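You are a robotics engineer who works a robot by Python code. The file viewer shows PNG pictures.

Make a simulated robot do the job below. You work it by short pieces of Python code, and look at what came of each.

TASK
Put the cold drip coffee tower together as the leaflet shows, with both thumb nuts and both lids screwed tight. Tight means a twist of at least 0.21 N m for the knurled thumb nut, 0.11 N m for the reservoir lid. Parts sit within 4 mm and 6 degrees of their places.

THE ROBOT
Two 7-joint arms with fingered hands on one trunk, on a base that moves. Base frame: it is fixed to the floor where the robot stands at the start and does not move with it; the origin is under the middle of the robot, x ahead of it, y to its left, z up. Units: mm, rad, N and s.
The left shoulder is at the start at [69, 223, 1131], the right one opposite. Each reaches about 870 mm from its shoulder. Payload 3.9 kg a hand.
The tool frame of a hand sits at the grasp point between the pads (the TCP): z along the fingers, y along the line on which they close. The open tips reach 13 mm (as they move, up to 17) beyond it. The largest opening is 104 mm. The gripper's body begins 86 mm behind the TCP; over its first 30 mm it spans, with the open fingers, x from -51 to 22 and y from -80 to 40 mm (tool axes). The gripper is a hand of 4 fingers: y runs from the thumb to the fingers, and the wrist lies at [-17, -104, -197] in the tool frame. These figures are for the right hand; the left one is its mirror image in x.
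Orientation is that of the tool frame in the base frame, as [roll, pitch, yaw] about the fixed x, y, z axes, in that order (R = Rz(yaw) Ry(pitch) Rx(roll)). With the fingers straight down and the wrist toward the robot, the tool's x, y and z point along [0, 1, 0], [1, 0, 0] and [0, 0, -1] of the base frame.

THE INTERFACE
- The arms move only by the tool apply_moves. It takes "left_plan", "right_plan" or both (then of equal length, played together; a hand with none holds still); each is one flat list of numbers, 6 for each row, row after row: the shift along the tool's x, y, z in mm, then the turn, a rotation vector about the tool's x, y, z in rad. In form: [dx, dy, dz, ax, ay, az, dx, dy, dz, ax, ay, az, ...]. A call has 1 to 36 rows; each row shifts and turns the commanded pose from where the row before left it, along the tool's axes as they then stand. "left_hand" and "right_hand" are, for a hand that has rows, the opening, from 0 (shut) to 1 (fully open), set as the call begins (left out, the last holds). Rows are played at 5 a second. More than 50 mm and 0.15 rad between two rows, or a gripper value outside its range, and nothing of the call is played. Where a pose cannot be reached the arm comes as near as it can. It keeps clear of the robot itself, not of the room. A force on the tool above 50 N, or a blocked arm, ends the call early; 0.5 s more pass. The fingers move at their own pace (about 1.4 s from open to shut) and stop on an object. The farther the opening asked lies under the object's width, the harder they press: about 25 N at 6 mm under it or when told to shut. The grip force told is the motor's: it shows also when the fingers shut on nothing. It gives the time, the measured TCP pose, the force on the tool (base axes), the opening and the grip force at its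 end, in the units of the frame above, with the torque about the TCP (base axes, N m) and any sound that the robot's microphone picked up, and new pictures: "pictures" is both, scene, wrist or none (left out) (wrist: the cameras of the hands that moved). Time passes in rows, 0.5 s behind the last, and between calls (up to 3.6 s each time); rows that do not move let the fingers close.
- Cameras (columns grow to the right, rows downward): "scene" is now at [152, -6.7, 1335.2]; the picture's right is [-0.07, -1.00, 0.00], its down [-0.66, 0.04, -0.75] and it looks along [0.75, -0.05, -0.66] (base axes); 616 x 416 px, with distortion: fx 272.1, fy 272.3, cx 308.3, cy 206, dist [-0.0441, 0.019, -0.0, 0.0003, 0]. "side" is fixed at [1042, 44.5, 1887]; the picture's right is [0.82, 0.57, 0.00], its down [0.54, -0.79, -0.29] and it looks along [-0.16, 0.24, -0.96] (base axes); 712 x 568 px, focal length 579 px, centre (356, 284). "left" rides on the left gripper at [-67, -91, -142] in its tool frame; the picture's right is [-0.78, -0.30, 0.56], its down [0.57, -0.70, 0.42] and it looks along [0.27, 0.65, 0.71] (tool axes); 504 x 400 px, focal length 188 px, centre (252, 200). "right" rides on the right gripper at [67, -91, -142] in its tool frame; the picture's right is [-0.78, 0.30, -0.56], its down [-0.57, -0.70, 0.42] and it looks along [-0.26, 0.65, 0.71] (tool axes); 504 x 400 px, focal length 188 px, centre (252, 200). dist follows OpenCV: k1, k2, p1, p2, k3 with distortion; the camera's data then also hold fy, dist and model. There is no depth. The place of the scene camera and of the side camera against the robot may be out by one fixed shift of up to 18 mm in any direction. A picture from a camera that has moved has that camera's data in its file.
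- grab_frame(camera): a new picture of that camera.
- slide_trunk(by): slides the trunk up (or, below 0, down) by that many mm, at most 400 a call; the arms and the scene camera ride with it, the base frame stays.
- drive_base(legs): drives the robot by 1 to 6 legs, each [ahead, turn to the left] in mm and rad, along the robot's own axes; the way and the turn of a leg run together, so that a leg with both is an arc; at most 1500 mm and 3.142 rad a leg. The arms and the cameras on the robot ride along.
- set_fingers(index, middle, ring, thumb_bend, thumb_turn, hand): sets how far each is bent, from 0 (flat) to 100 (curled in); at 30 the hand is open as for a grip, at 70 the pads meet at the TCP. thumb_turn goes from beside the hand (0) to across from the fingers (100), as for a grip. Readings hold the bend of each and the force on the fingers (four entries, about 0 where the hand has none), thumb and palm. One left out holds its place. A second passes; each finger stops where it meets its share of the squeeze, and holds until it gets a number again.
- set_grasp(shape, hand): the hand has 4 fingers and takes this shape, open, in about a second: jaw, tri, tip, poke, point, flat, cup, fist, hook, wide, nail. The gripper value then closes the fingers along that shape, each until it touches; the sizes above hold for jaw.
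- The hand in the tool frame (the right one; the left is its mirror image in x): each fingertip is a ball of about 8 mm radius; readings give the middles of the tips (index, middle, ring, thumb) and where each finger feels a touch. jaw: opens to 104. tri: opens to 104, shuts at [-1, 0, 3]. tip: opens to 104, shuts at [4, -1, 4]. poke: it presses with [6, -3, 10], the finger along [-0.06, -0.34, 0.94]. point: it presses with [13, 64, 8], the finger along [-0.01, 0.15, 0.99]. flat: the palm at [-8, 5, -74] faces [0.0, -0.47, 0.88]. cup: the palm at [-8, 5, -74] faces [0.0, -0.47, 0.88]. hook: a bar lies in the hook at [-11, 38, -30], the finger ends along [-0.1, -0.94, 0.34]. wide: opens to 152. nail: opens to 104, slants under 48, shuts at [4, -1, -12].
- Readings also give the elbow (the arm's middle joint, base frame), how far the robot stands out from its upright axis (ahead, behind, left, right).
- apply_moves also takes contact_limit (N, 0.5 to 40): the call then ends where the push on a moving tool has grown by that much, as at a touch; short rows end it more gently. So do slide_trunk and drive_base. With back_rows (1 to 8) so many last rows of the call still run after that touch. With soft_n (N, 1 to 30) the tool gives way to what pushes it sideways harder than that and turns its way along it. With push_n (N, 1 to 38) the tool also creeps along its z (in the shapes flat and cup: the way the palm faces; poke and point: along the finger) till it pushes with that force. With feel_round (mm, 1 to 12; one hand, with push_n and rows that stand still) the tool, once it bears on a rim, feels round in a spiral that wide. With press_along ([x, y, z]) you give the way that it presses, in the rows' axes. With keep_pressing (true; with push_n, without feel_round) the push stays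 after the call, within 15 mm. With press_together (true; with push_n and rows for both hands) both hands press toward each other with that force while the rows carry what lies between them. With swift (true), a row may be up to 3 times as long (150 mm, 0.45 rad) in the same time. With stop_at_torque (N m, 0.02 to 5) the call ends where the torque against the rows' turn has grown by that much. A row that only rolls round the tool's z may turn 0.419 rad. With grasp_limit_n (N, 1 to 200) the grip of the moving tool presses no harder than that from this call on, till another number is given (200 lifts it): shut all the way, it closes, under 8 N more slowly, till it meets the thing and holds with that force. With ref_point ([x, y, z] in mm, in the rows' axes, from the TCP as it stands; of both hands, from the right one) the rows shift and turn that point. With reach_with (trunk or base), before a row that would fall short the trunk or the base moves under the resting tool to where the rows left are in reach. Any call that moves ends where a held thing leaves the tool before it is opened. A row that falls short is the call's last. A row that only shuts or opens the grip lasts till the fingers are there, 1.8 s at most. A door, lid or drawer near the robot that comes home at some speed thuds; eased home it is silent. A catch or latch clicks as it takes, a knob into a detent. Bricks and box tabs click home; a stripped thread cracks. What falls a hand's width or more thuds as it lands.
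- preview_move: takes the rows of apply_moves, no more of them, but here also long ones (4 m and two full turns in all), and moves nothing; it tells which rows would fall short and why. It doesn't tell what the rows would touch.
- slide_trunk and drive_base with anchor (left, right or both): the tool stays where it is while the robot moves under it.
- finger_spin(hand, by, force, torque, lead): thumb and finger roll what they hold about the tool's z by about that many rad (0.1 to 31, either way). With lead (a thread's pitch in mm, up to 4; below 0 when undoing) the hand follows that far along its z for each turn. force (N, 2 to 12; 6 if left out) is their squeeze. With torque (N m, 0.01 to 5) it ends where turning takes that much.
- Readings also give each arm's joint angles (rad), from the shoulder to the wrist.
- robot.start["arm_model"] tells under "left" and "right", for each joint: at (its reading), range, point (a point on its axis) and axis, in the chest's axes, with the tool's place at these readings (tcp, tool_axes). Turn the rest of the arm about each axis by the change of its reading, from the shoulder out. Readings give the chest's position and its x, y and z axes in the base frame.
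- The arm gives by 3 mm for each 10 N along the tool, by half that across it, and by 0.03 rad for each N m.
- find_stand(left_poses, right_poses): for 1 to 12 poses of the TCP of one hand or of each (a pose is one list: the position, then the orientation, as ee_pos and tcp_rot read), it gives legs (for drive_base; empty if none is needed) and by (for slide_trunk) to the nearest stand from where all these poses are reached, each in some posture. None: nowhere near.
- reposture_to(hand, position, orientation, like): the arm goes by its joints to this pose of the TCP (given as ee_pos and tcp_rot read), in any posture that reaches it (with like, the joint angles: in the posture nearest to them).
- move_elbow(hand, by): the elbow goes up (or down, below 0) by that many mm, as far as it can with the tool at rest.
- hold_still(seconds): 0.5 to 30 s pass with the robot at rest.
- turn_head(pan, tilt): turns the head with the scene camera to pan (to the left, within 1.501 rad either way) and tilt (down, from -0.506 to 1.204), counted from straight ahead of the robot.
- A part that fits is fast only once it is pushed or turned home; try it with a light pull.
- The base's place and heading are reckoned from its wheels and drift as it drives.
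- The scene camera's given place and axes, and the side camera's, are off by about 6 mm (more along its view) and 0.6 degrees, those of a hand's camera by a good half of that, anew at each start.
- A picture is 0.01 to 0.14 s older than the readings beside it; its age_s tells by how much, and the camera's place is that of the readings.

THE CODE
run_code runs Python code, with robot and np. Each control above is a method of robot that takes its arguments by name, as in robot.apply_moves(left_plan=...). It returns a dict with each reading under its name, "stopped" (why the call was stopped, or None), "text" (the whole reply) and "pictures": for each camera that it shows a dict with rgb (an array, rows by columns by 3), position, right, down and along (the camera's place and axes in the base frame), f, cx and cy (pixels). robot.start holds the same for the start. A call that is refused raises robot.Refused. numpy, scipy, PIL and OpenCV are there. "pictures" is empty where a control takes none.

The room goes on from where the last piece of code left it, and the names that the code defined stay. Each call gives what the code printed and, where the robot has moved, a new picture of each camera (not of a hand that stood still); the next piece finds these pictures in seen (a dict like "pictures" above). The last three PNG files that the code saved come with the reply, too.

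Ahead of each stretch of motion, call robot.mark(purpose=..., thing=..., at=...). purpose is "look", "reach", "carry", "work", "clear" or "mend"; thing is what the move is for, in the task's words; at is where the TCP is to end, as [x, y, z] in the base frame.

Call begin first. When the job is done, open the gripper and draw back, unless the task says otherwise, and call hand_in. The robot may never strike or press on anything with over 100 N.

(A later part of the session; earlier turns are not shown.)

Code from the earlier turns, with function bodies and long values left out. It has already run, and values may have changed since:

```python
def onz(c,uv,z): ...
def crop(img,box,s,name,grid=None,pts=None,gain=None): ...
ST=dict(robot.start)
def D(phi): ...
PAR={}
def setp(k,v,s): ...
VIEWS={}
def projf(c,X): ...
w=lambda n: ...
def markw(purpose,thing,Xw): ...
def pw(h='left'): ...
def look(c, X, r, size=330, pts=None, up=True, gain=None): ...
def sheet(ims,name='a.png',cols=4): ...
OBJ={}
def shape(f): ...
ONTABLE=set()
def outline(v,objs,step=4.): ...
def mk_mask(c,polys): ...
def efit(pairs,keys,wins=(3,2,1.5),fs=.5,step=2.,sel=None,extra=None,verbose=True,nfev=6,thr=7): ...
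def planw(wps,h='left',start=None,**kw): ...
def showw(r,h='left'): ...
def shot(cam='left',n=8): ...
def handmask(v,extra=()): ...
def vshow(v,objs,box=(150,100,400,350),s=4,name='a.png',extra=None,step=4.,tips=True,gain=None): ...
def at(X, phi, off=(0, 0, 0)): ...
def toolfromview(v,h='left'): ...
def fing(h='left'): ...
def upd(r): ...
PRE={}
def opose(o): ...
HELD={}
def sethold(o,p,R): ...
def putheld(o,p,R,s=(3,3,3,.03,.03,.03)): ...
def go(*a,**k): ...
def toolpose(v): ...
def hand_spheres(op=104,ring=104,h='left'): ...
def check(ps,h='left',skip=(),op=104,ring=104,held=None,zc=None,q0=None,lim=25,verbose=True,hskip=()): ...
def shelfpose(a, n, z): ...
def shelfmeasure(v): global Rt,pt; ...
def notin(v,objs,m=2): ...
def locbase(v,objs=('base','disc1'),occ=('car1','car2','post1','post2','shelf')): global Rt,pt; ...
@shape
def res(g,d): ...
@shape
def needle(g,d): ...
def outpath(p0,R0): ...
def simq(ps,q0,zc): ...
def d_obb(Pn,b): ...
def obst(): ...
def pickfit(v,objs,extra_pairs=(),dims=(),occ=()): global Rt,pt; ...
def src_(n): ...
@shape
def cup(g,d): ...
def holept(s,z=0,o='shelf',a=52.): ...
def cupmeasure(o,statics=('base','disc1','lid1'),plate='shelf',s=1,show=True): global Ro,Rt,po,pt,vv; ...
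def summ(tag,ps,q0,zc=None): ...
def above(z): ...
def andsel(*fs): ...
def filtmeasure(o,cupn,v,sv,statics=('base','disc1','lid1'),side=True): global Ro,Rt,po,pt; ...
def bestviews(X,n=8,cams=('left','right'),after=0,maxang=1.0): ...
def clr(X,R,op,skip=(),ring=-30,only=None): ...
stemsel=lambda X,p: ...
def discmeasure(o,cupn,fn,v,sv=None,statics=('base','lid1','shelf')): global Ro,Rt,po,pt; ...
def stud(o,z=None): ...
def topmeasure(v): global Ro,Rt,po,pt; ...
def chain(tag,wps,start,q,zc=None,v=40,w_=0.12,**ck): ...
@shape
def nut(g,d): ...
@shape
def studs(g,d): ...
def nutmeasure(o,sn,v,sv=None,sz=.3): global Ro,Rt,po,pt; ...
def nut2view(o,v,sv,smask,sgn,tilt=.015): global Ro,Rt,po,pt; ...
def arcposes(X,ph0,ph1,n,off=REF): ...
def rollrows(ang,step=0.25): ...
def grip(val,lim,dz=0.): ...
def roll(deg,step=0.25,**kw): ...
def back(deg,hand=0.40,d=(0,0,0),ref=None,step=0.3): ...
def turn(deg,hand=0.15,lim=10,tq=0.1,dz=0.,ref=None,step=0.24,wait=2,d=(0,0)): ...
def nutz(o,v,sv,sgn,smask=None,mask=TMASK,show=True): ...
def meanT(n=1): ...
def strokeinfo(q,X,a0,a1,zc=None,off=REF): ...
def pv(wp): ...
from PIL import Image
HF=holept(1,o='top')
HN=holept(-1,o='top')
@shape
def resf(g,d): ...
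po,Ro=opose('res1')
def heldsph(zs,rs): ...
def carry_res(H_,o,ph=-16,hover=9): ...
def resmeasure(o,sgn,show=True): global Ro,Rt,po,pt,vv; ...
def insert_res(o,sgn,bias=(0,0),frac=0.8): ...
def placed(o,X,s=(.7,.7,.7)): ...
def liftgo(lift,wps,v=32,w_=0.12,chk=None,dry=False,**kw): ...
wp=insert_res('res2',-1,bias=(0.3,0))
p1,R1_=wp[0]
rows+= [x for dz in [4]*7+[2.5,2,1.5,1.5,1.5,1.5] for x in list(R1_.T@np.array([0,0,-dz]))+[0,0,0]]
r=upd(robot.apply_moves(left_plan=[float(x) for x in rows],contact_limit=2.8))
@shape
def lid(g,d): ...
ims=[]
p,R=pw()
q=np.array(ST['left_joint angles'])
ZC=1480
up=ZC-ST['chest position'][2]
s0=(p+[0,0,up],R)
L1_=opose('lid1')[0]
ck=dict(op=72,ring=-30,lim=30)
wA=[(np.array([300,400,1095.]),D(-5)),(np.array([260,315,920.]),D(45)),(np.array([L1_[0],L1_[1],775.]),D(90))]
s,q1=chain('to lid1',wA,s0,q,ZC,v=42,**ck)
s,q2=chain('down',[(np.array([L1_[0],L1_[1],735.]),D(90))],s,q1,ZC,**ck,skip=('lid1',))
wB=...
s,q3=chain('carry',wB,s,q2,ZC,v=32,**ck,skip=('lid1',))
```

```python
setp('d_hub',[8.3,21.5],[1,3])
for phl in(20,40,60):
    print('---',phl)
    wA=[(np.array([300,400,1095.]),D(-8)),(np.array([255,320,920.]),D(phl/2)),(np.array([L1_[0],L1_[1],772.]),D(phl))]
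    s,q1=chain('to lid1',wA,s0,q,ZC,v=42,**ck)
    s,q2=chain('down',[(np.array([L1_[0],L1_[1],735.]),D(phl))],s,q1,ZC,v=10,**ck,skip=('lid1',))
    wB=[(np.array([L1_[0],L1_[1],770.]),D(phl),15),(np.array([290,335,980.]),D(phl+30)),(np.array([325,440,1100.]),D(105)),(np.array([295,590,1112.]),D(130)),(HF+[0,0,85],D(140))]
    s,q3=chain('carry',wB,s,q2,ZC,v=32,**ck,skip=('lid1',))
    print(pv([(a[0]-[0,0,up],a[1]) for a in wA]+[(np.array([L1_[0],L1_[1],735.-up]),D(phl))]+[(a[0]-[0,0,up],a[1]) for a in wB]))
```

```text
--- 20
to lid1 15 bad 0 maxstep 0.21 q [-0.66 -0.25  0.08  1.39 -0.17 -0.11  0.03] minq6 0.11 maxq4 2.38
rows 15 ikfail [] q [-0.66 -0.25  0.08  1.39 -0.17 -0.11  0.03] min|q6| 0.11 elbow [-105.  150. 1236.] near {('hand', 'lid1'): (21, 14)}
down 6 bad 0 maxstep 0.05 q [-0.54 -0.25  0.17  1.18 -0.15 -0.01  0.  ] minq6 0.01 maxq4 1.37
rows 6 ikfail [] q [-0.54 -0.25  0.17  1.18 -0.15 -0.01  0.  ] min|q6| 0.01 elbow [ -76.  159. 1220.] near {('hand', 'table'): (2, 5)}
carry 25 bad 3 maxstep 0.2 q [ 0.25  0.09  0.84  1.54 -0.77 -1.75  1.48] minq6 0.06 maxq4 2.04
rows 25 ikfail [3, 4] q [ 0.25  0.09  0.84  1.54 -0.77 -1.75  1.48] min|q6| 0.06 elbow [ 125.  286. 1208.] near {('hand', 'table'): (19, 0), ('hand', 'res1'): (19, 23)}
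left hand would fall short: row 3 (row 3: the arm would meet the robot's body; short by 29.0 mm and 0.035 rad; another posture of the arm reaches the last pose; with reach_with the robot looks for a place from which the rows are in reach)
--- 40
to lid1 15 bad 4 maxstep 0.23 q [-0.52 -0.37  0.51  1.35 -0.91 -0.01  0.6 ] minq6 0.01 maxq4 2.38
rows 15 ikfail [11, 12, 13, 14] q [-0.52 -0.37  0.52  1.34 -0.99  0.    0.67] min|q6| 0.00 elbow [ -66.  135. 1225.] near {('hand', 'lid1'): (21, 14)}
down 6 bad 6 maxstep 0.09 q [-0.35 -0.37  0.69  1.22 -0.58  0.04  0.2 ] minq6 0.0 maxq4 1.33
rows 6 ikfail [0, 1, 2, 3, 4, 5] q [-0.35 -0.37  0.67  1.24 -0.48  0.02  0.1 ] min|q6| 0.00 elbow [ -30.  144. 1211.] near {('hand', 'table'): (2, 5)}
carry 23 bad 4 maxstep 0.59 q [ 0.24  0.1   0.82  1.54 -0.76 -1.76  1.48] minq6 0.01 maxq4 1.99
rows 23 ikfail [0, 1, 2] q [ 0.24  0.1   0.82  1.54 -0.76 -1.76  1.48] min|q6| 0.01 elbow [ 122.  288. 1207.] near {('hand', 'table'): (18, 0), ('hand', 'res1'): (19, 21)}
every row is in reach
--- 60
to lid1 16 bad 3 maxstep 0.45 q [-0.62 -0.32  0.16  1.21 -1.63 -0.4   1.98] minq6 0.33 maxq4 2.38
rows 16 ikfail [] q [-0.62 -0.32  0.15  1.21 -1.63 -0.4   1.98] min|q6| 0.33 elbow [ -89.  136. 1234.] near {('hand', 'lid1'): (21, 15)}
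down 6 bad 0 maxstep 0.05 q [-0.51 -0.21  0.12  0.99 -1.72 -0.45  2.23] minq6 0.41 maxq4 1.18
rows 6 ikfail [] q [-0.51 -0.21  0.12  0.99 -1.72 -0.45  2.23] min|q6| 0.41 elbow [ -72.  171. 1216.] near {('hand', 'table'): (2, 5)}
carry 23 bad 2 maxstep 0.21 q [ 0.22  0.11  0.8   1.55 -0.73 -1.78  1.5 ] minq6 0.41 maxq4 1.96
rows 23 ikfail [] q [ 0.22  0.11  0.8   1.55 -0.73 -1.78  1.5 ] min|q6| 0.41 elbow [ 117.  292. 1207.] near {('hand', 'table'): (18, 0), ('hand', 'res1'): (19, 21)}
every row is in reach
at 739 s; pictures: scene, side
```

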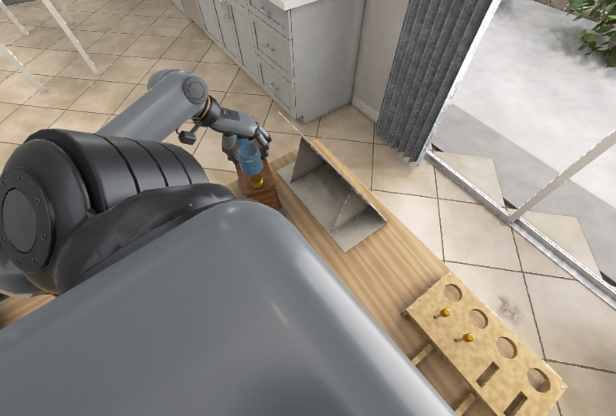

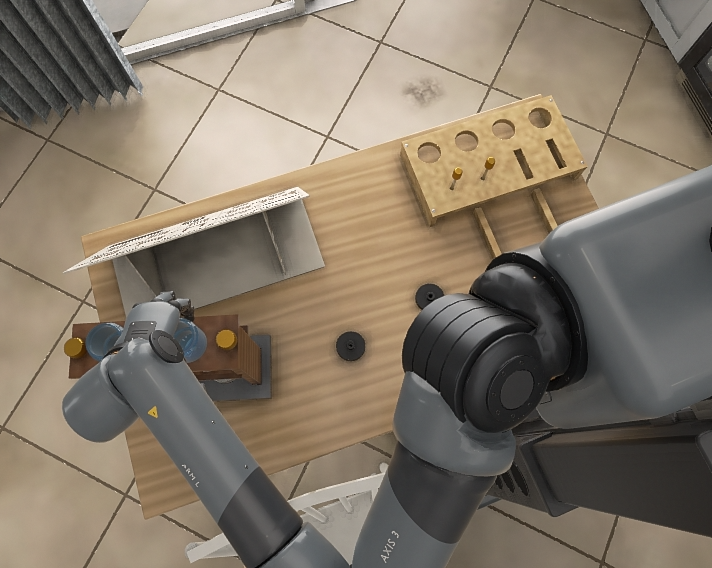

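```python
p,R=pw(); markw('clear','reservoir',p+[0,0,95])
r=upd(robot.apply_moves(left_plan=[0.]*6,left_hand=0.70)); showw(r)
r=upd(robot.slide_trunk(by=95)); showw(r)
PHL=82
wA=[(np.array([300,400,1095.]),D(5)),(np.array([260,315,920.]),D(55)),(at([L1_[0],L1_[1],768.],PHL,(.7,.3,0)),D(PHL))]
go(wA,v=42,chk=ck,dry=True)
s=shot('side'); v=shot('left'); handmask(v)
a=vshow(s,['res1','res2','top','nut1','nut2'],box=(55,300,255,400),s=6,name='a.png',step=3,gain=.8)
```

```text
t 740.1 l p [ 213.1  544.7 1042.8] phi -16.2 tilt [-0.5 -0.4] F [-0.3  0.5  0.3] T [-0.03  0.01  0.04] w 72.6 gf 0.0 elb [-176.  396. 1246.] q [-0.86  0.68  0.73  2.17  1.44 -1.16 -0.69] zc 1379.7
t 741.8 l p [ 214.7  543.5 1137.8] phi -16.2 tilt [-0.4 -0.5] F [0.3 0.6 0.9] T [-0.01  0.02  0.01] w 72.5 gf 0.0 elb [-175.  400. 1335.] q [-0.86  0.68  0.73  2.17  1.44 -1.16 -0.69] zc 1474.6
rows 17 ikfail [] q [-0.54 -0.33  0.09  1.17 -1.38 -0.72  2.09] min|q6| 0.68 elbow [ -69.  134. 1221.] near {('hand', 'lid1'): (18, 16)}
at 742 s; pictures: scene, right, left, side, a.png
```

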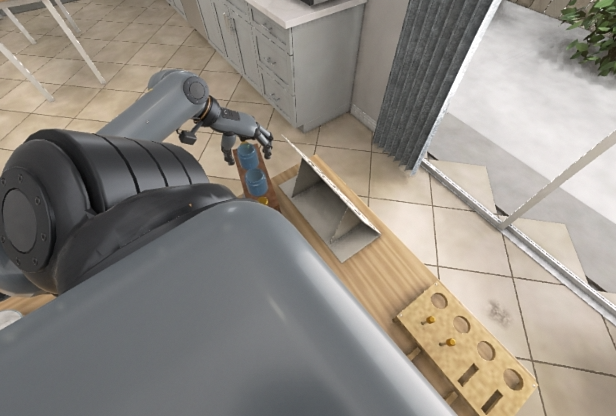

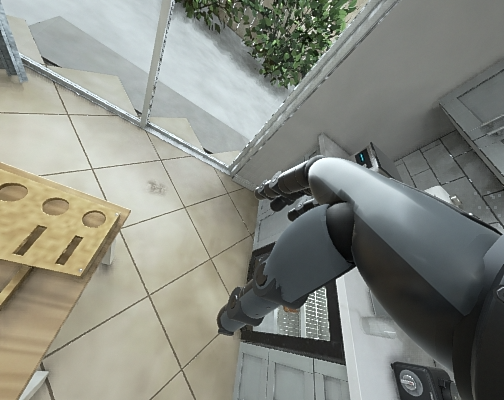

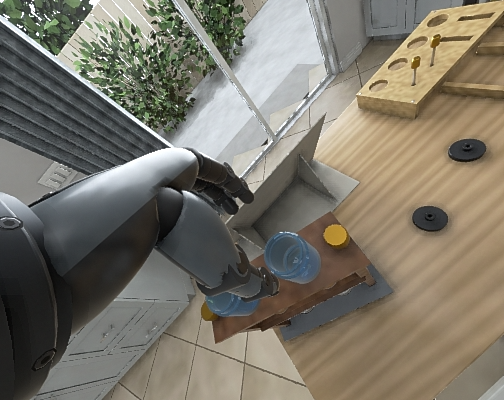

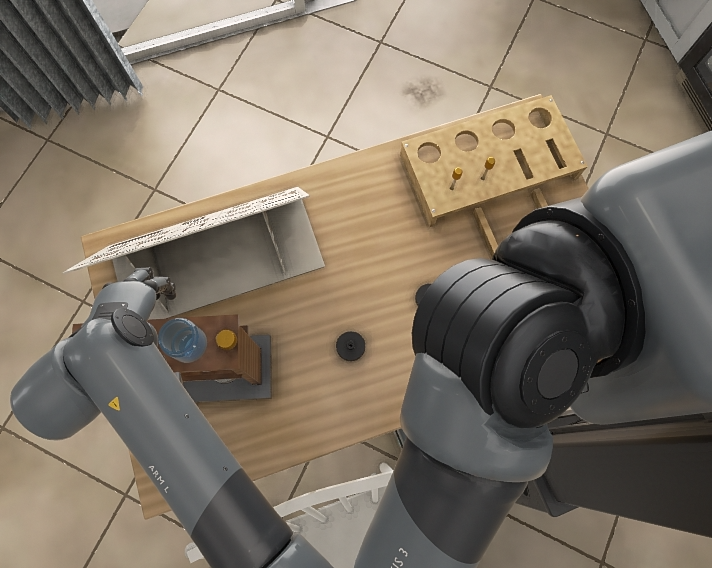

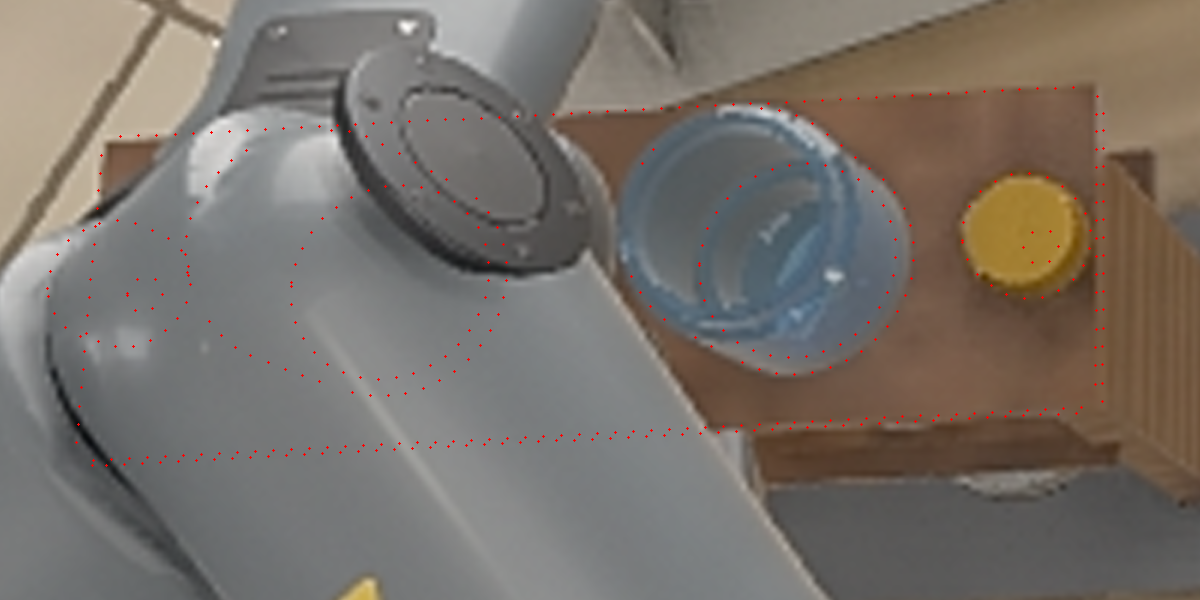

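```python
markw('reach','reservoir lid',wA[-1][0])
r=go(wA,v=42)
v=shot('left'); handmask(v); vLid=v
setp('v_'+v,np.zeros(6),[1.5,1.5,1.2,.003,.003,.003])
print(efit([(v,'lid1'),(v,'base')],['v_'+v],wins=(3,2,1.5),fs=.4,sel={'base':notin(v,['car1','car2','post1','post2','shelf'],m=3)},verbose=False)); pt,Rt=toolfromview(v); d=pt-pw()[0]; print(d.round(1),(Rt.T@(opose('lid1')[0]-pt)).round(1))
vshow(v,['lid1','base'],box=(170,120,390,340),s=4,name='a.png',gain=.8)
```

```text
t 745.8 l p [181.1 292.9 769.5] phi 82.0 tilt [ 0.1 -0.3] F [ 0.2  0.4 -0.4] T [-0.02 -0.01  0.  ] w 72.6 gf 0.1 elb [ -83.  265. 1208.] q [-0.46  0.2  -0.58  1.24 -0.76 -1.11  2.34] zc 1475.5
{('L231', 'lid1'): (54, 0.09), ('L231', 'base'): (107, 0.08)}
[ 0.2 -0.4  0. ] [ 1.3  2.9 47.5]
at 746 s; pictures: scene, left, side, a.png
```

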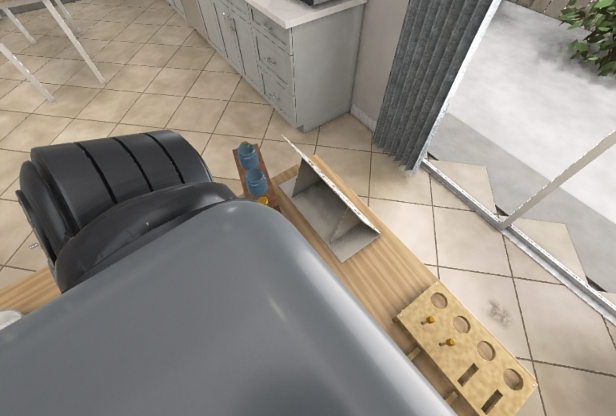

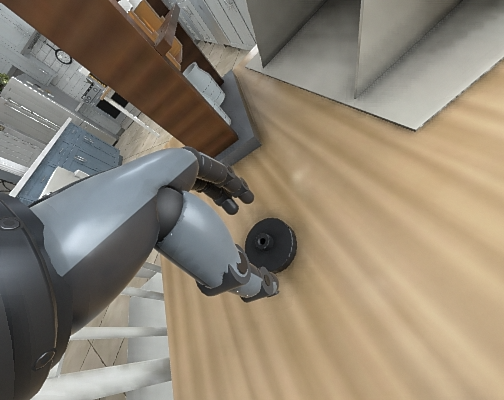

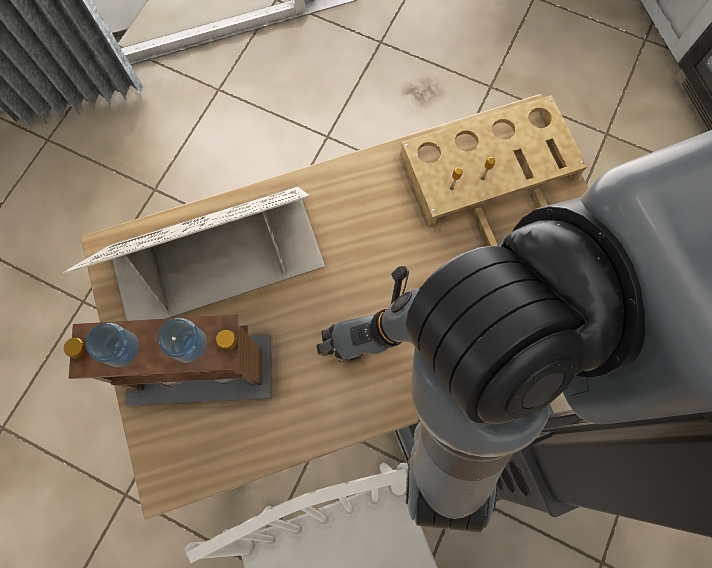

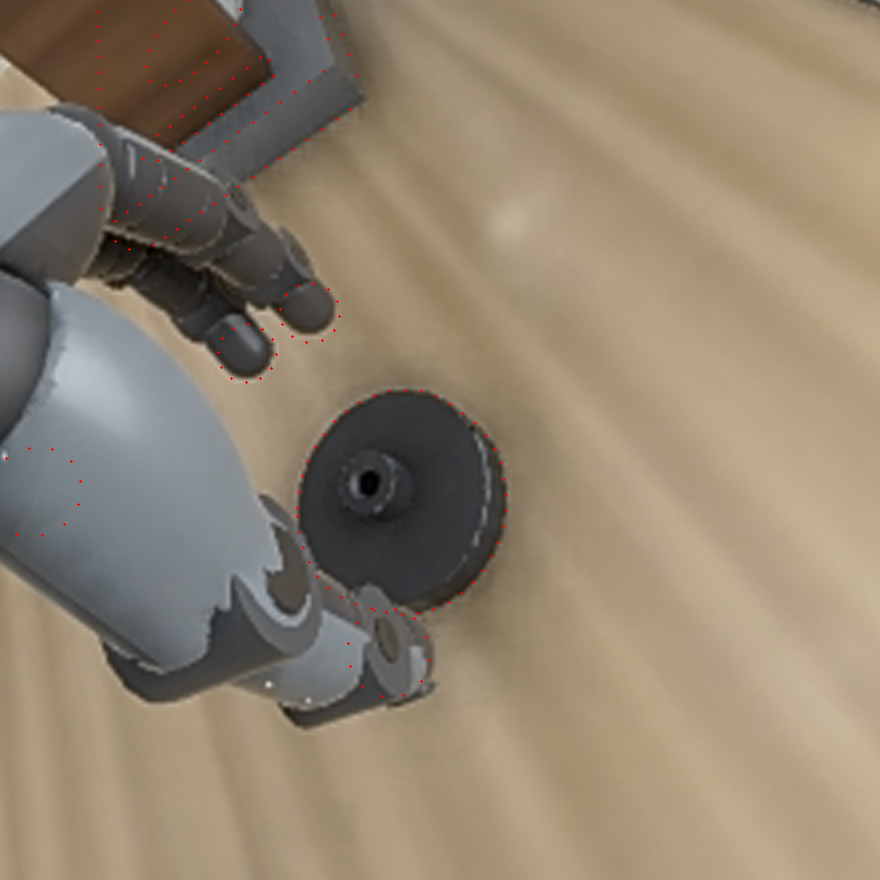

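```python
def down_on_lid(o):
    e=Rt.T@(opose(o)[0]-pt); dx,dy=e[0]-.7,e[1]-.3; H_=e[2]-12.0
    n=int((H_-5)//5); rows=[]
    for i in range(n): rows+=[dx/3*(i<3),dy/3*(i<3),(H_-5)/n,0,0,0]
    for dz in(2.5,1.5,1.5,1.5,1.5): rows+=[0,0,dz,0,0,0]
    markw('reach','reservoir lid',opose(o)[0]+[0,0,12.5])
    r=upd(robot.apply_moves(left_plan=[float(x) for x in rows],left_hand=0.63,contact_limit=2.5)); showw(r); fing(); return r
def lidview(o,extra=('base',)):
    global pt,Rt,vv
    vv=shot('left'); handmask(vv); setp('v_'+vv,np.zeros(6),[1.5,1.5,1.2,.003,.003,.003])
    print(efit([(vv,o)]+[(vv,x) for x in extra],['v_'+vv],wins=(3,2,1.5),fs=.4,sel={'base':notin(vv,['car1','car2','post1','post2','shelf'],m=3)},verbose=False)); pt,Rt=toolfromview(vv); d=pt-pw()[0]; print('view-reading',d.round(1),'lid in hand',(Rt.T@(opose(o)[0]-pt)).round(1))
    vshow(vv,[o],box=(190,170,320,300),s=7,name='a.png',gain=.7)
down_on_lid('lid1'); lidview('lid1')
```

```text
t 748.7 l p [181.7 296.5 732.3] phi 82.0 tilt [-0.  -0.3] F [-1.1 -1.1  1.2] T [ 0.07  0.01 -0.04] w 65.9 gf 0.0 elb [ -55.  267. 1199.] q [-0.35  0.2  -0.64  1.04 -0.74 -1.05  2.46] zc 1475.1
   > stopped in row 11 (left hand): the force on the tool changed by as much as was asked; the commanded pose now lies on the row's line, as far along as the tool got
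  tips [[-10.4, 40.2, 4.0], [11.1, 39.8, 4.4], [29.8, -7.4, -54.3], [0.1, -41.2, 3.4]] touch [None, [11.0, 40.4, 13.1], None, None] ff [0.0, 1.3, 0.0, 0.0, 0.0, 0.0] bend [45.0, 45.0, 95.0, 45.0, 99.0]
{('L232', 'lid1'): (36, 0.12), ('L232', 'base'): (106, 0.06)}
view-reading [-0.1 -1.5  0.8] lid in hand [ 1.   0.3 11. ]
at 749 s; pictures: scene, left, side, a.png
```

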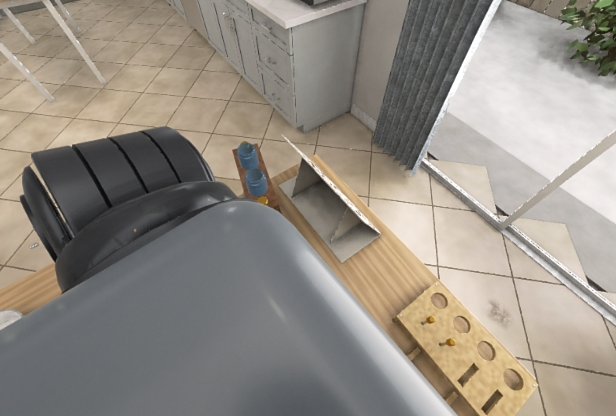

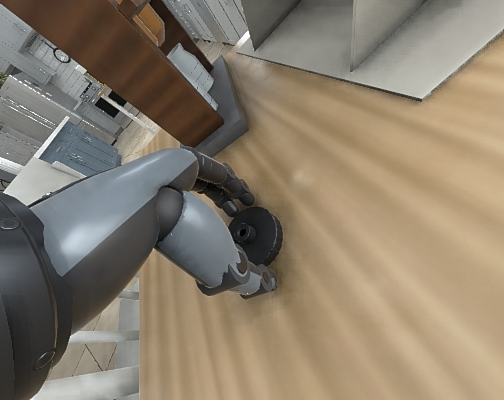

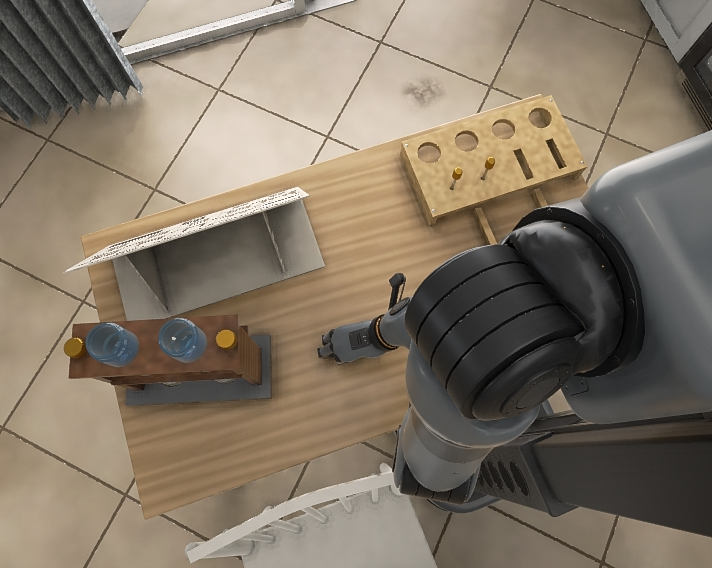

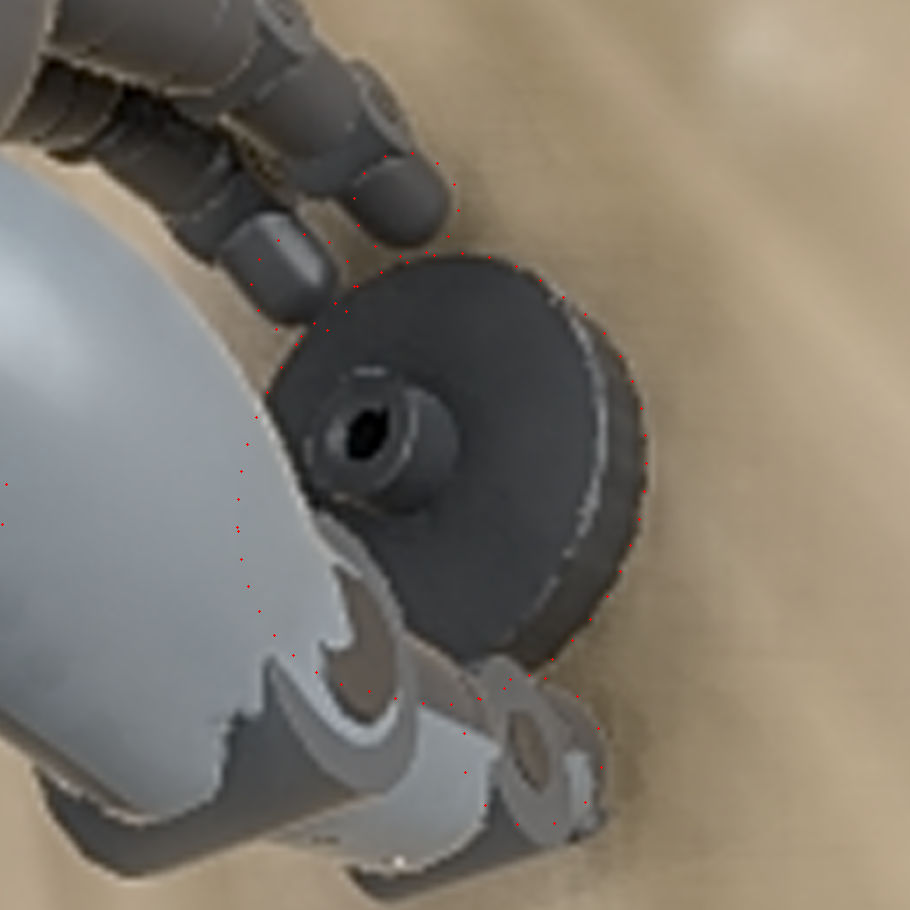

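```python
r=upd(robot.apply_moves(left_plan=[0,0,-0.3,0,0,0]+[0.]*6*2,left_hand=0.45,grasp_limit_n=11)); showw(r); fing(); lidview('lid1'); sethold('lid1',pt,Rt)
```

```text
t 750.5 l p [181.7 296.5 732.6] phi 82.0 tilt [ 0.1 -0.3] F [0.3 0.2 1.3] T [0.02 0.   0.02] w 51.0 gf 10.9 elb [ -49.  270. 1198.] q [-0.35  0.2  -0.64  1.04 -0.74 -1.05  2.46] zc 1475.1
  tips [[-10.3, 33.0, 3.2], [11.1, 34.7, 4.3], [30.1, -5.6, -62.0], [0.0, -35.7, 2.7]] touch [[-9.0, 28.2, 5.3], [10.2, 27.5, 5.0], None, [-1.5, -28.2, 3.2]] ff [5.5, 5.2, 0.0, 0.1, 10.3, 0.0] bend [50.0, 50.0, 100.0, 50.0, 100.0]
{('L233', 'lid1'): (34, 0.17), ('L233', 'base'): (106, 0.07)}
view-reading [-0.5 -0.8  0.4] lid in hand [ 0.6 -0.3 11. ]
at 751 s; pictures: scene, left, side, a.png
```

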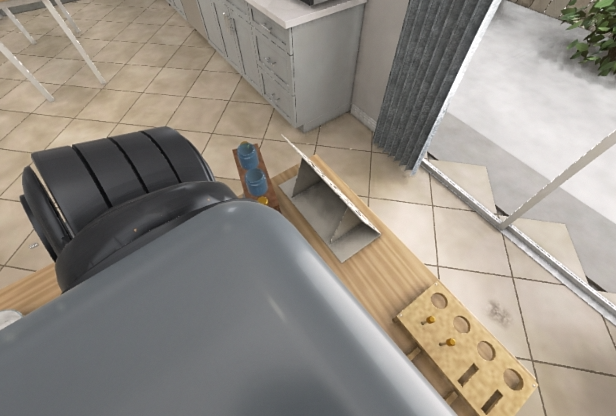

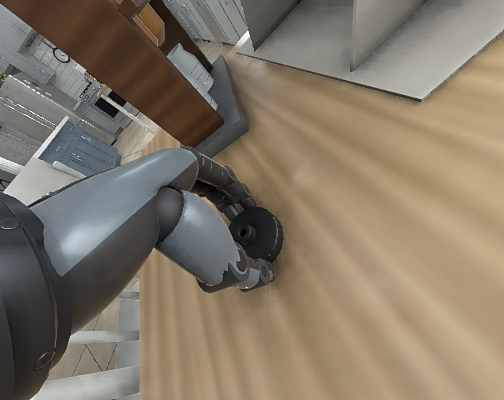

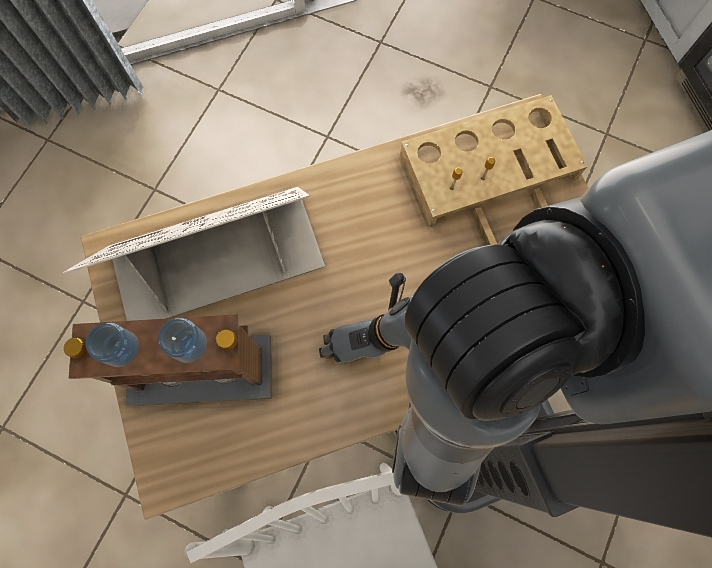

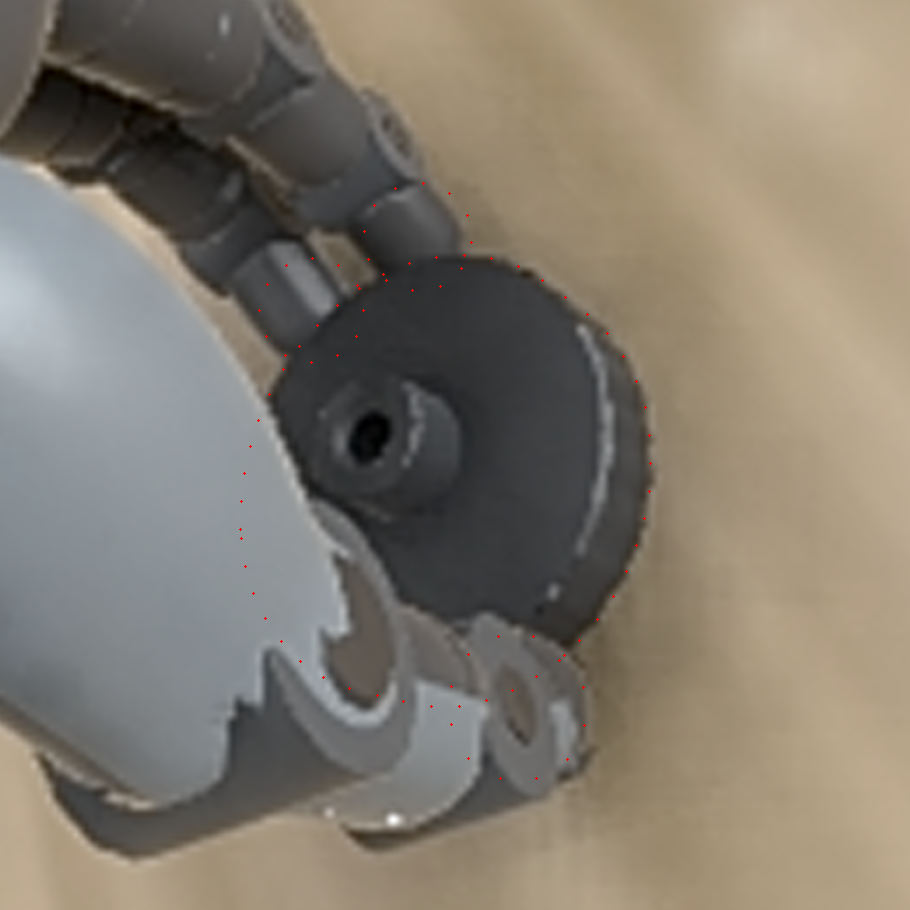

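```python
markw('carry','reservoir lid',HF+[0,0,66]); vG=vv
p,R=pw(); r=go([(p+[0,0,30],R)],v=10); fing()
vv=shot('left'); 
a=crop(VIEWS[vG],(215,190,300,280),6,None,gain=.6); b=crop(VIEWS[vv],(215,190,300,280),6,None,gain=.6); sheet([a,b],'a.png',2)
```

```text
t 751.8 l p [180.7 296.  762.9] phi 82.0 tilt [ 0.1 -0.3] F [-0.1  0.5  0. ] T [ 0.02 -0.02  0.  ] w 50.8 gf 11.0 elb [ -75.  275. 1204.] q [-0.44  0.23 -0.62  1.22 -0.73 -1.11  2.38] zc 1475.1
  tips [[-10.3, 33.0, 3.2], [11.1, 34.7, 4.3], [30.3, -3.9, -64.4], [0.0, -35.7, 2.7]] touch [[-9.3, 28.5, 4.8], [10.1, 28.2, 4.8], None, [0.5, -29.4, 3.3]] ff [5.2, 5.4, 0.1, 0.0, 10.8, 0.1] bend [50.0, 50.0, 100.0, 51.0, 100.0]
at 752 s; pictures: scene, left, side, a.png
```

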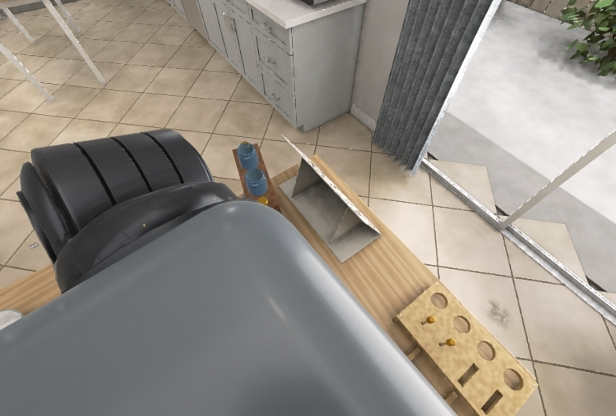

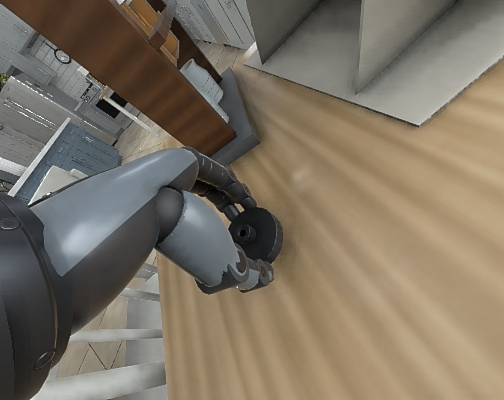

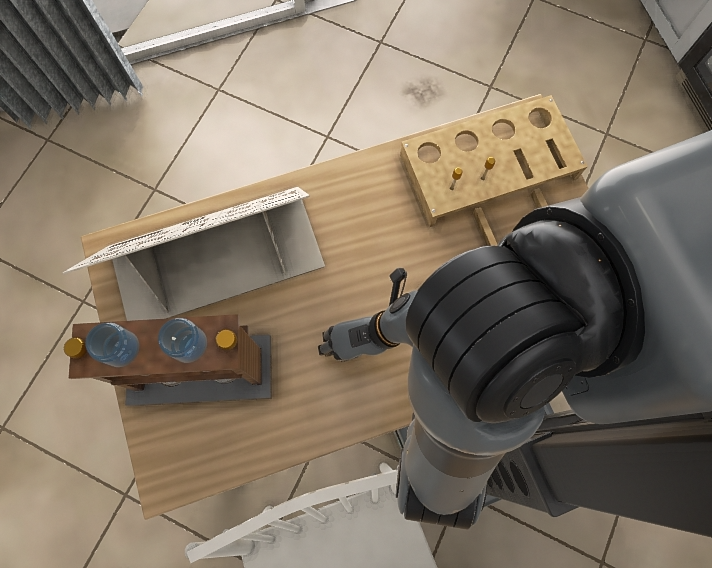

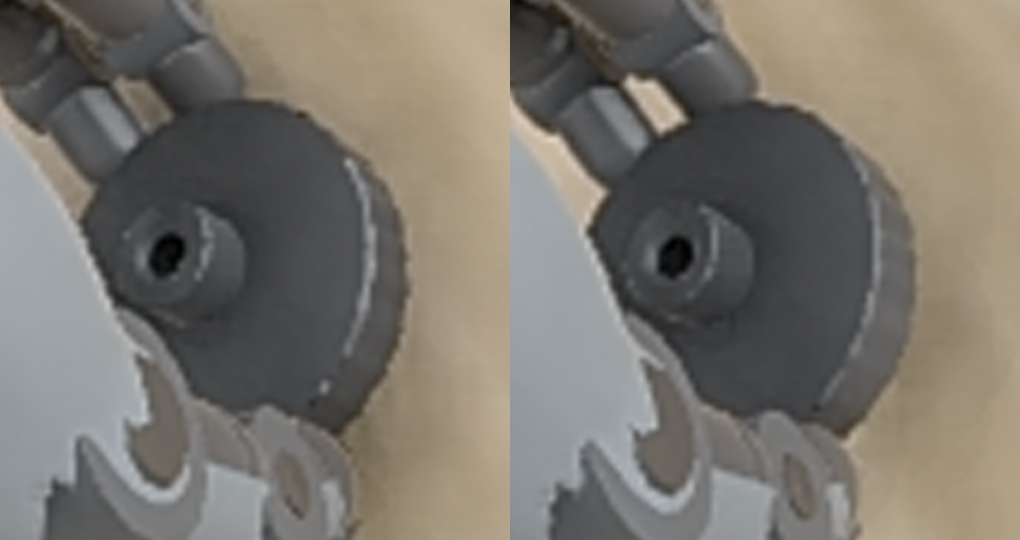

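```python
HL_=(np.array([[x,y,5.] for x,y in((0,0),(20,0),(-20,0),(0,20),(0,-20),(14,14),(-14,14),(14,-14),(-14,-14))]),np.full(9,9.))
def lidtarget(o,H_,ph,hover=9): 
    t,Ro=HELD[o]; return at(np.r_[H_[:2],1061.1+hover],D(ph),t),D(ph)
tg,Rf=lidtarget('lid1',HF,135); print(tg)
wB=[(np.array([285,335,970.]),D(98)),(np.array([325,440,1100.]),D(112)),(np.array([305,590,1112.]),D(128)),(tg+[8,-6,22],Rf,15),(tg,Rf)]
go(wB,v=32,chk=dict(op=52,ring=-30,held=HL_,skip=('lid1',),lim=35),dry=True)
```

```text
[ 245.343  643.903 1081.104]
rows 22 ikfail [12, 13] q [ 0.01  0.28  0.54  1.62 -0.42 -1.86  1.63] min|q6| 1.15 elbow [  56.  334. 1202.] near {('held', 'res1'): (6, 21), ('hand', 'res1'): (10, 21)}
at 752 s; pictures: scene, side
```

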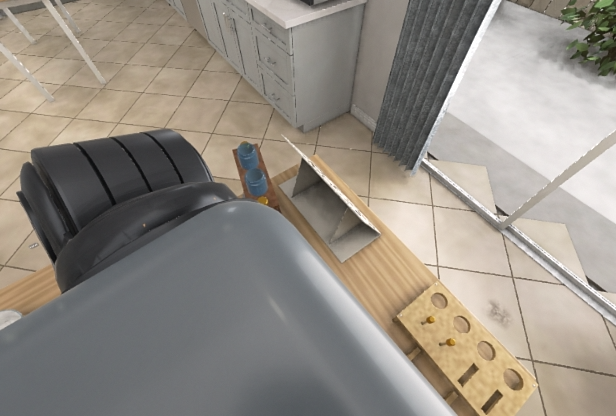

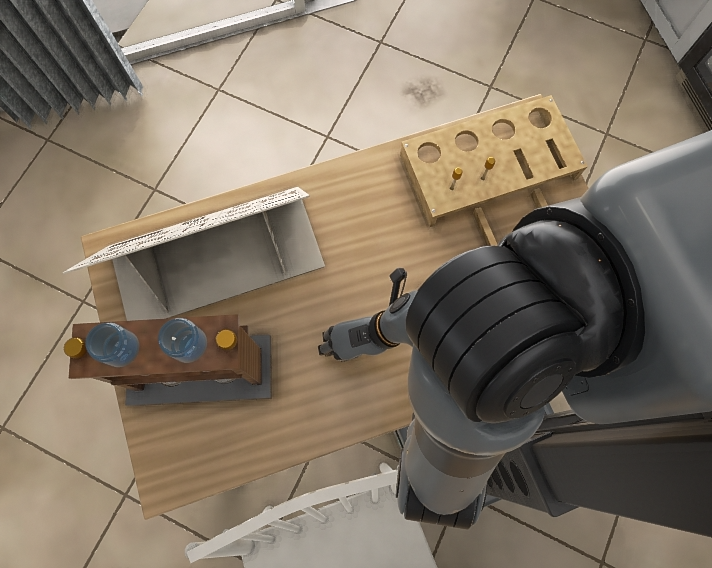

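```python
wB=[(np.array([280,335,970.]),D(88)),(np.array([315,445,1100.]),D(98)),(np.array([305,590,1112.]),D(122)),(tg+[8,-6,22],Rf,15),(tg,Rf)]
r=go(wB,v=32,chk=dict(op=52,ring=-30,held=HL_,skip=('lid1',),lim=35)); fing()
LMASK=[[(0,180),(30,200),(130,156),(180,142),(200,147),(228,164),(246,182),(257,200),(257,207),(247,205),(236,211),(229,220),(226,226),(234,240),(247,254),(262,254),(275,263),(275,276),(268,284),(228,296),(198,294),(160,256),(74,334),(46,400),(0,400)]]
def lidmeasure(o,rs,show=True,fitres=True):
    global vv,pt,Rt,po,Ro
    vv=shot('left',12); mk_mask(VIEWS[vv],LMASK); putheld(o,*pw())
    setp('v_'+vv,[1.0,-.4,-.2,-.001,.002,-.003],[2,2,1.5,.004,.004,.004])
    occ=[o,'res1','res2']+[x for x in('lid1','lid2') if x!=o and opose(x)[0][2]>900]
    oth='res2' if rs=='res1' else 'res1'
    st=efit([(vv,'top'),(vv,'nut1'),(vv,'nut2')],['v_'+vv],wins=(4,3,2,1.5),fs=.4,sel={'top':notin(vv,occ+['nut1','nut2'],m=3),'nut1':notin(vv,occ,m=3),'nut2':notin(vv,occ,m=3)},verbose=False); pt,Rt=toolfromview(vv)
    print(st,'view-reading',(pt-pw()[0]).round(1))
    putheld(o,pt,Rt,s=(.7,.7,.5,.001,.008,.008)); print(efit([(vv,o)],['o_'+o],wins=(2,1.5,1.2),fs=.4,verbose=False,thr=5))
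    h_=holept(1 if rs=='res1' else -1,o='top')
    if fitres:
        setp('o_'+rs,h_+[0,0,-3.5],[.7,.7,.4]); print(efit([(vv,rs)],['o_'+rs],wins=(2,1.5,1.2),fs=.4,verbose=False,thr=5,sel={rs:notin(vv,[x for x in occ if x!=rs],m=2)}),'res-hole',(opose(rs)[0]-h_).round(2))
    po,Ro=opose(o); nk=opose(rs)[0]+[0,0,62.1]; print('in hand',(Rt.T@(po-pt)).round(2),'tilt',np.degrees(Ro[:2,2]).round(1),'lid-neck',(po-nk).round(2))
    vshow(vv,[o,rs,'top'],box=(205,180,345,320),s=7,name='a.png',gain=.7,step=2.5,tips=False)
lidmeasure('lid1','res1')
```

```text
rows 22 ikfail [] q [-0.08  0.41  0.41  1.65 -0.23 -1.92  1.76] min|q6| 1.15 elbow [  27.  364. 1214.] near {('held', 'res1'): (6, 21), ('hand', 'res1'): (10, 21)}
t 754.3 l p [285.3 353.7 991.6] phi 89.7 tilt [ 0.3 -0.4] F [-0.4  0.3  0.7] T [-0.01  0.03  0.02] w 45.0 gf 0.0 elb [ -76.  284. 1208.] q [-0.44  0.25 -0.37  1.98 -0.53 -1.66  1.82] zc 1475.2
   > heard: thud
   > stopped in row 11 (left hand): the held thing left the tool; the commanded pose is now the measured one
Traceback (most recent call last):
  File "code329", line 2, in <module>
    r=go(wB,v=32,chk=dict(op=52,ring=-30,held=HL_,skip=('lid1',),lim=35)); fing()
  File "code150", line 5, in go
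    if isinstance(r,dict) and r.get('stopped') and 'left the tool' in r['stopped']: raise RuntimeError('DROPPED')
                                                                                    ^^^^^^^^^^^^^^^^^^^^^^^^^^^^^
RuntimeError: DROPPED
at 754 s; pictures: scene, left, side
```

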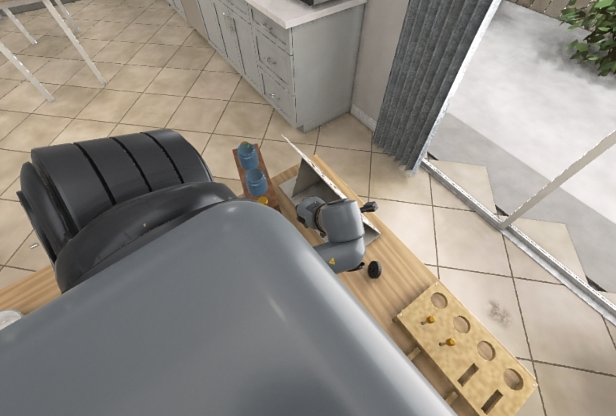

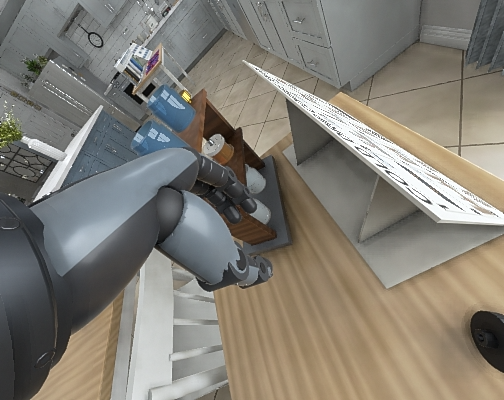

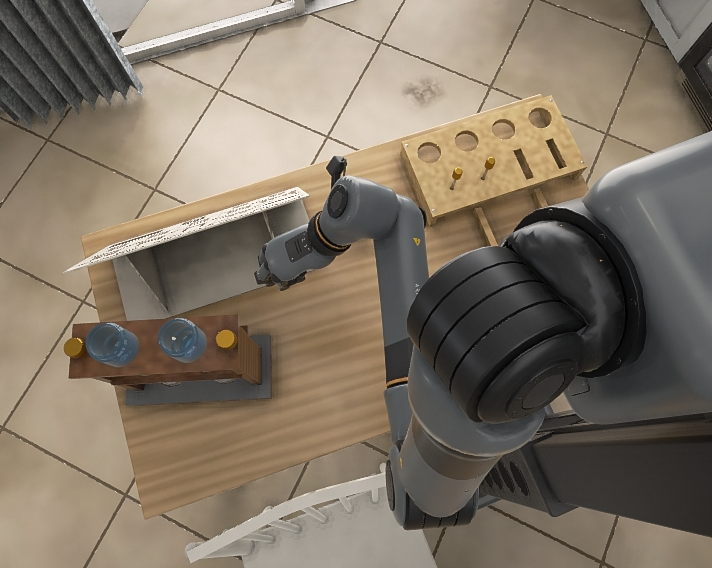

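```python
c=shot('scene'); v=shot('left',4); s=shot('side'); rr=shot('right',4)
Image.fromarray(np.clip(VIEWS[c]['rgb'],0,255).astype(np.uint8)).resize((1232,832),Image.BICUBIC).save('a.png')
sheet([np.clip(VIEWS[v]['rgb'],0,255).astype(np.uint8),np.clip(VIEWS[rr]['rgb'],0,255).astype(np.uint8)],'b.png',2)
Image.fromarray(np.clip(VIEWS[s]['rgb'],0,255).astype(np.uint8)).save('c.png')
print(r if False else ST['t'])
```

```text
754.3
at 755 s; pictures: a.png, b.png, c.png
```

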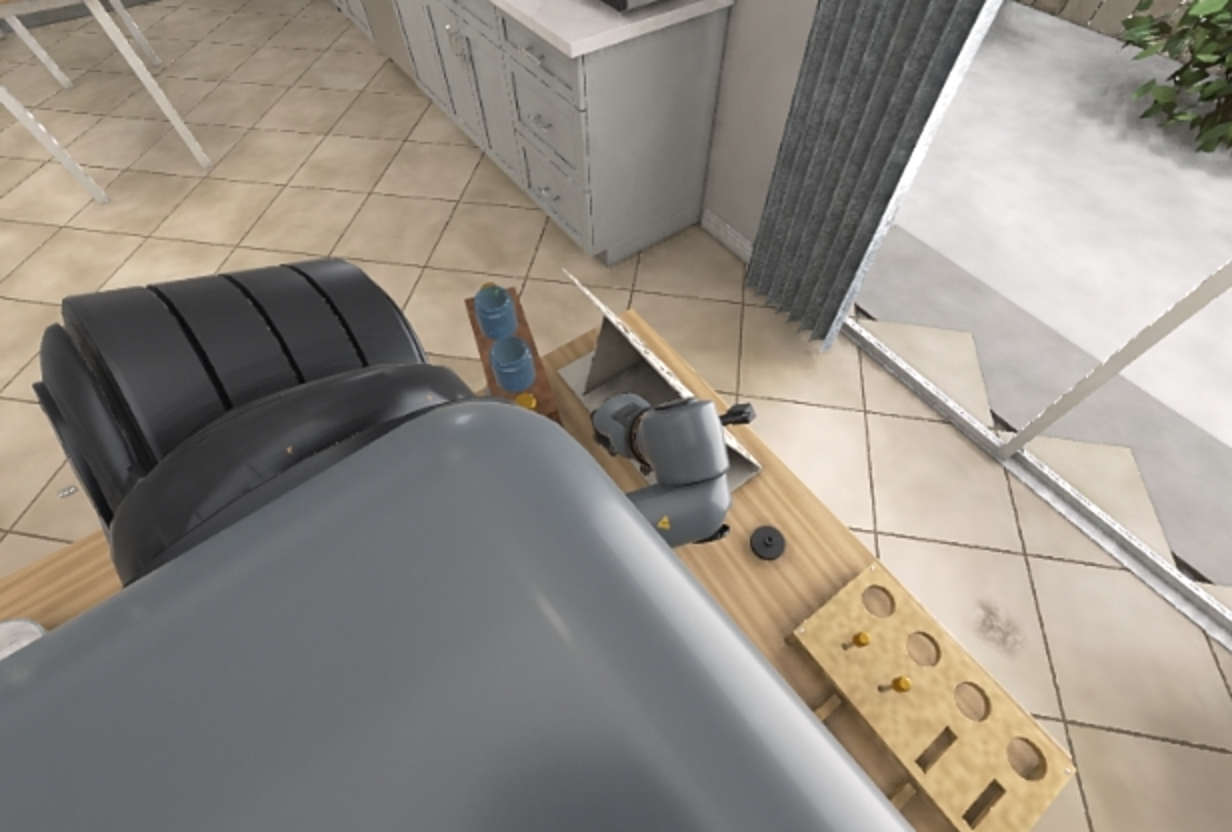

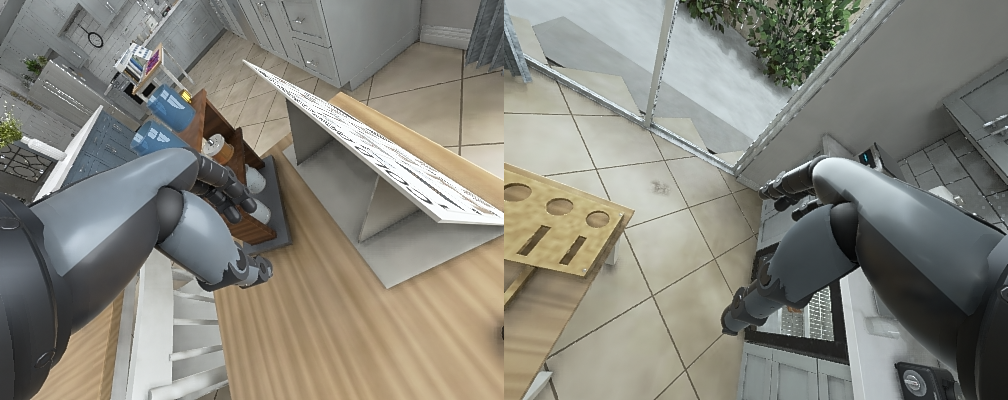

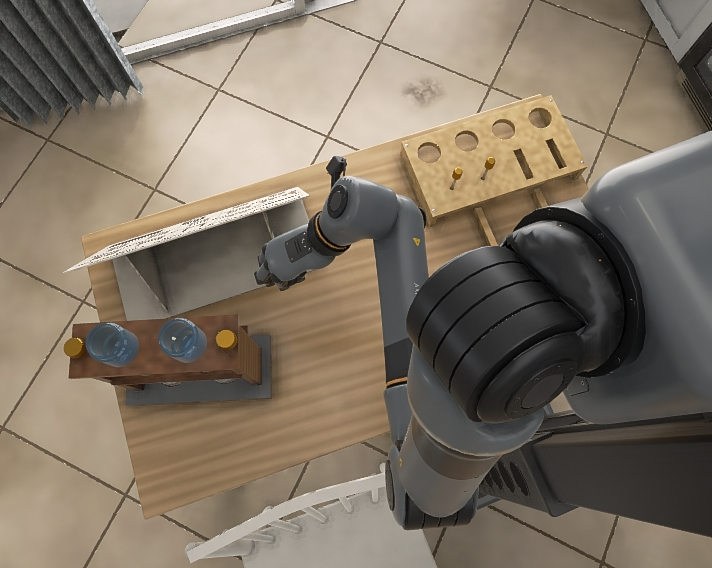

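```python
print(PAR['d_disc']); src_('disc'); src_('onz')
X=onz(w(c),(383.5,271.5),730.) if True else None; print(X)
PRE.pop('lid1',None); ONTABLE.add('lid1'); setp('o_lid1',[180.6,295.4,0],[.5,.5,.01])
ims=[]
for vv_ in('L232','L231'):
    c_=w(vv_); X0=opose('lid1')[0]; a=np.linspace(0,2*np.pi,90)
    pts=np.vstack([X0+np.c_[29.0*np.cos(a),29.0*np.sin(a),np.full(90,11.2)],X0+np.c_[8.3*np.cos(a[::3]),8.3*np.sin(a[::3]),np.full(30,21.5)],X0+np.c_[8.3*np.cos(a[::3]),8.3*np.sin(a[::3]),np.full(30,11.2)],X0+np.c_[29.4*np.cos(a[::2]),29.4*np.sin(a[::2]),np.full(45,0)]])
    u=projf(c_,X0[None]+[0,0,10])[0]
    ims.append(crop(VIEWS[vv_],(u[0]-35,u[1]-35,u[0]+35,u[1]+35),10,None,pts=projf(c_,pts),gain=.5)[:699,:699])
sheet(ims,'a.png',2)
```

```text
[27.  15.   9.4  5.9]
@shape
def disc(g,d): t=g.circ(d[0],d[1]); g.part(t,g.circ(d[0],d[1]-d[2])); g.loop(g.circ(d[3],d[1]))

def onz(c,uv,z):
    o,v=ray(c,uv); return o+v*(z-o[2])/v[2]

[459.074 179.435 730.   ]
at 755 s; pictures: a.png
```

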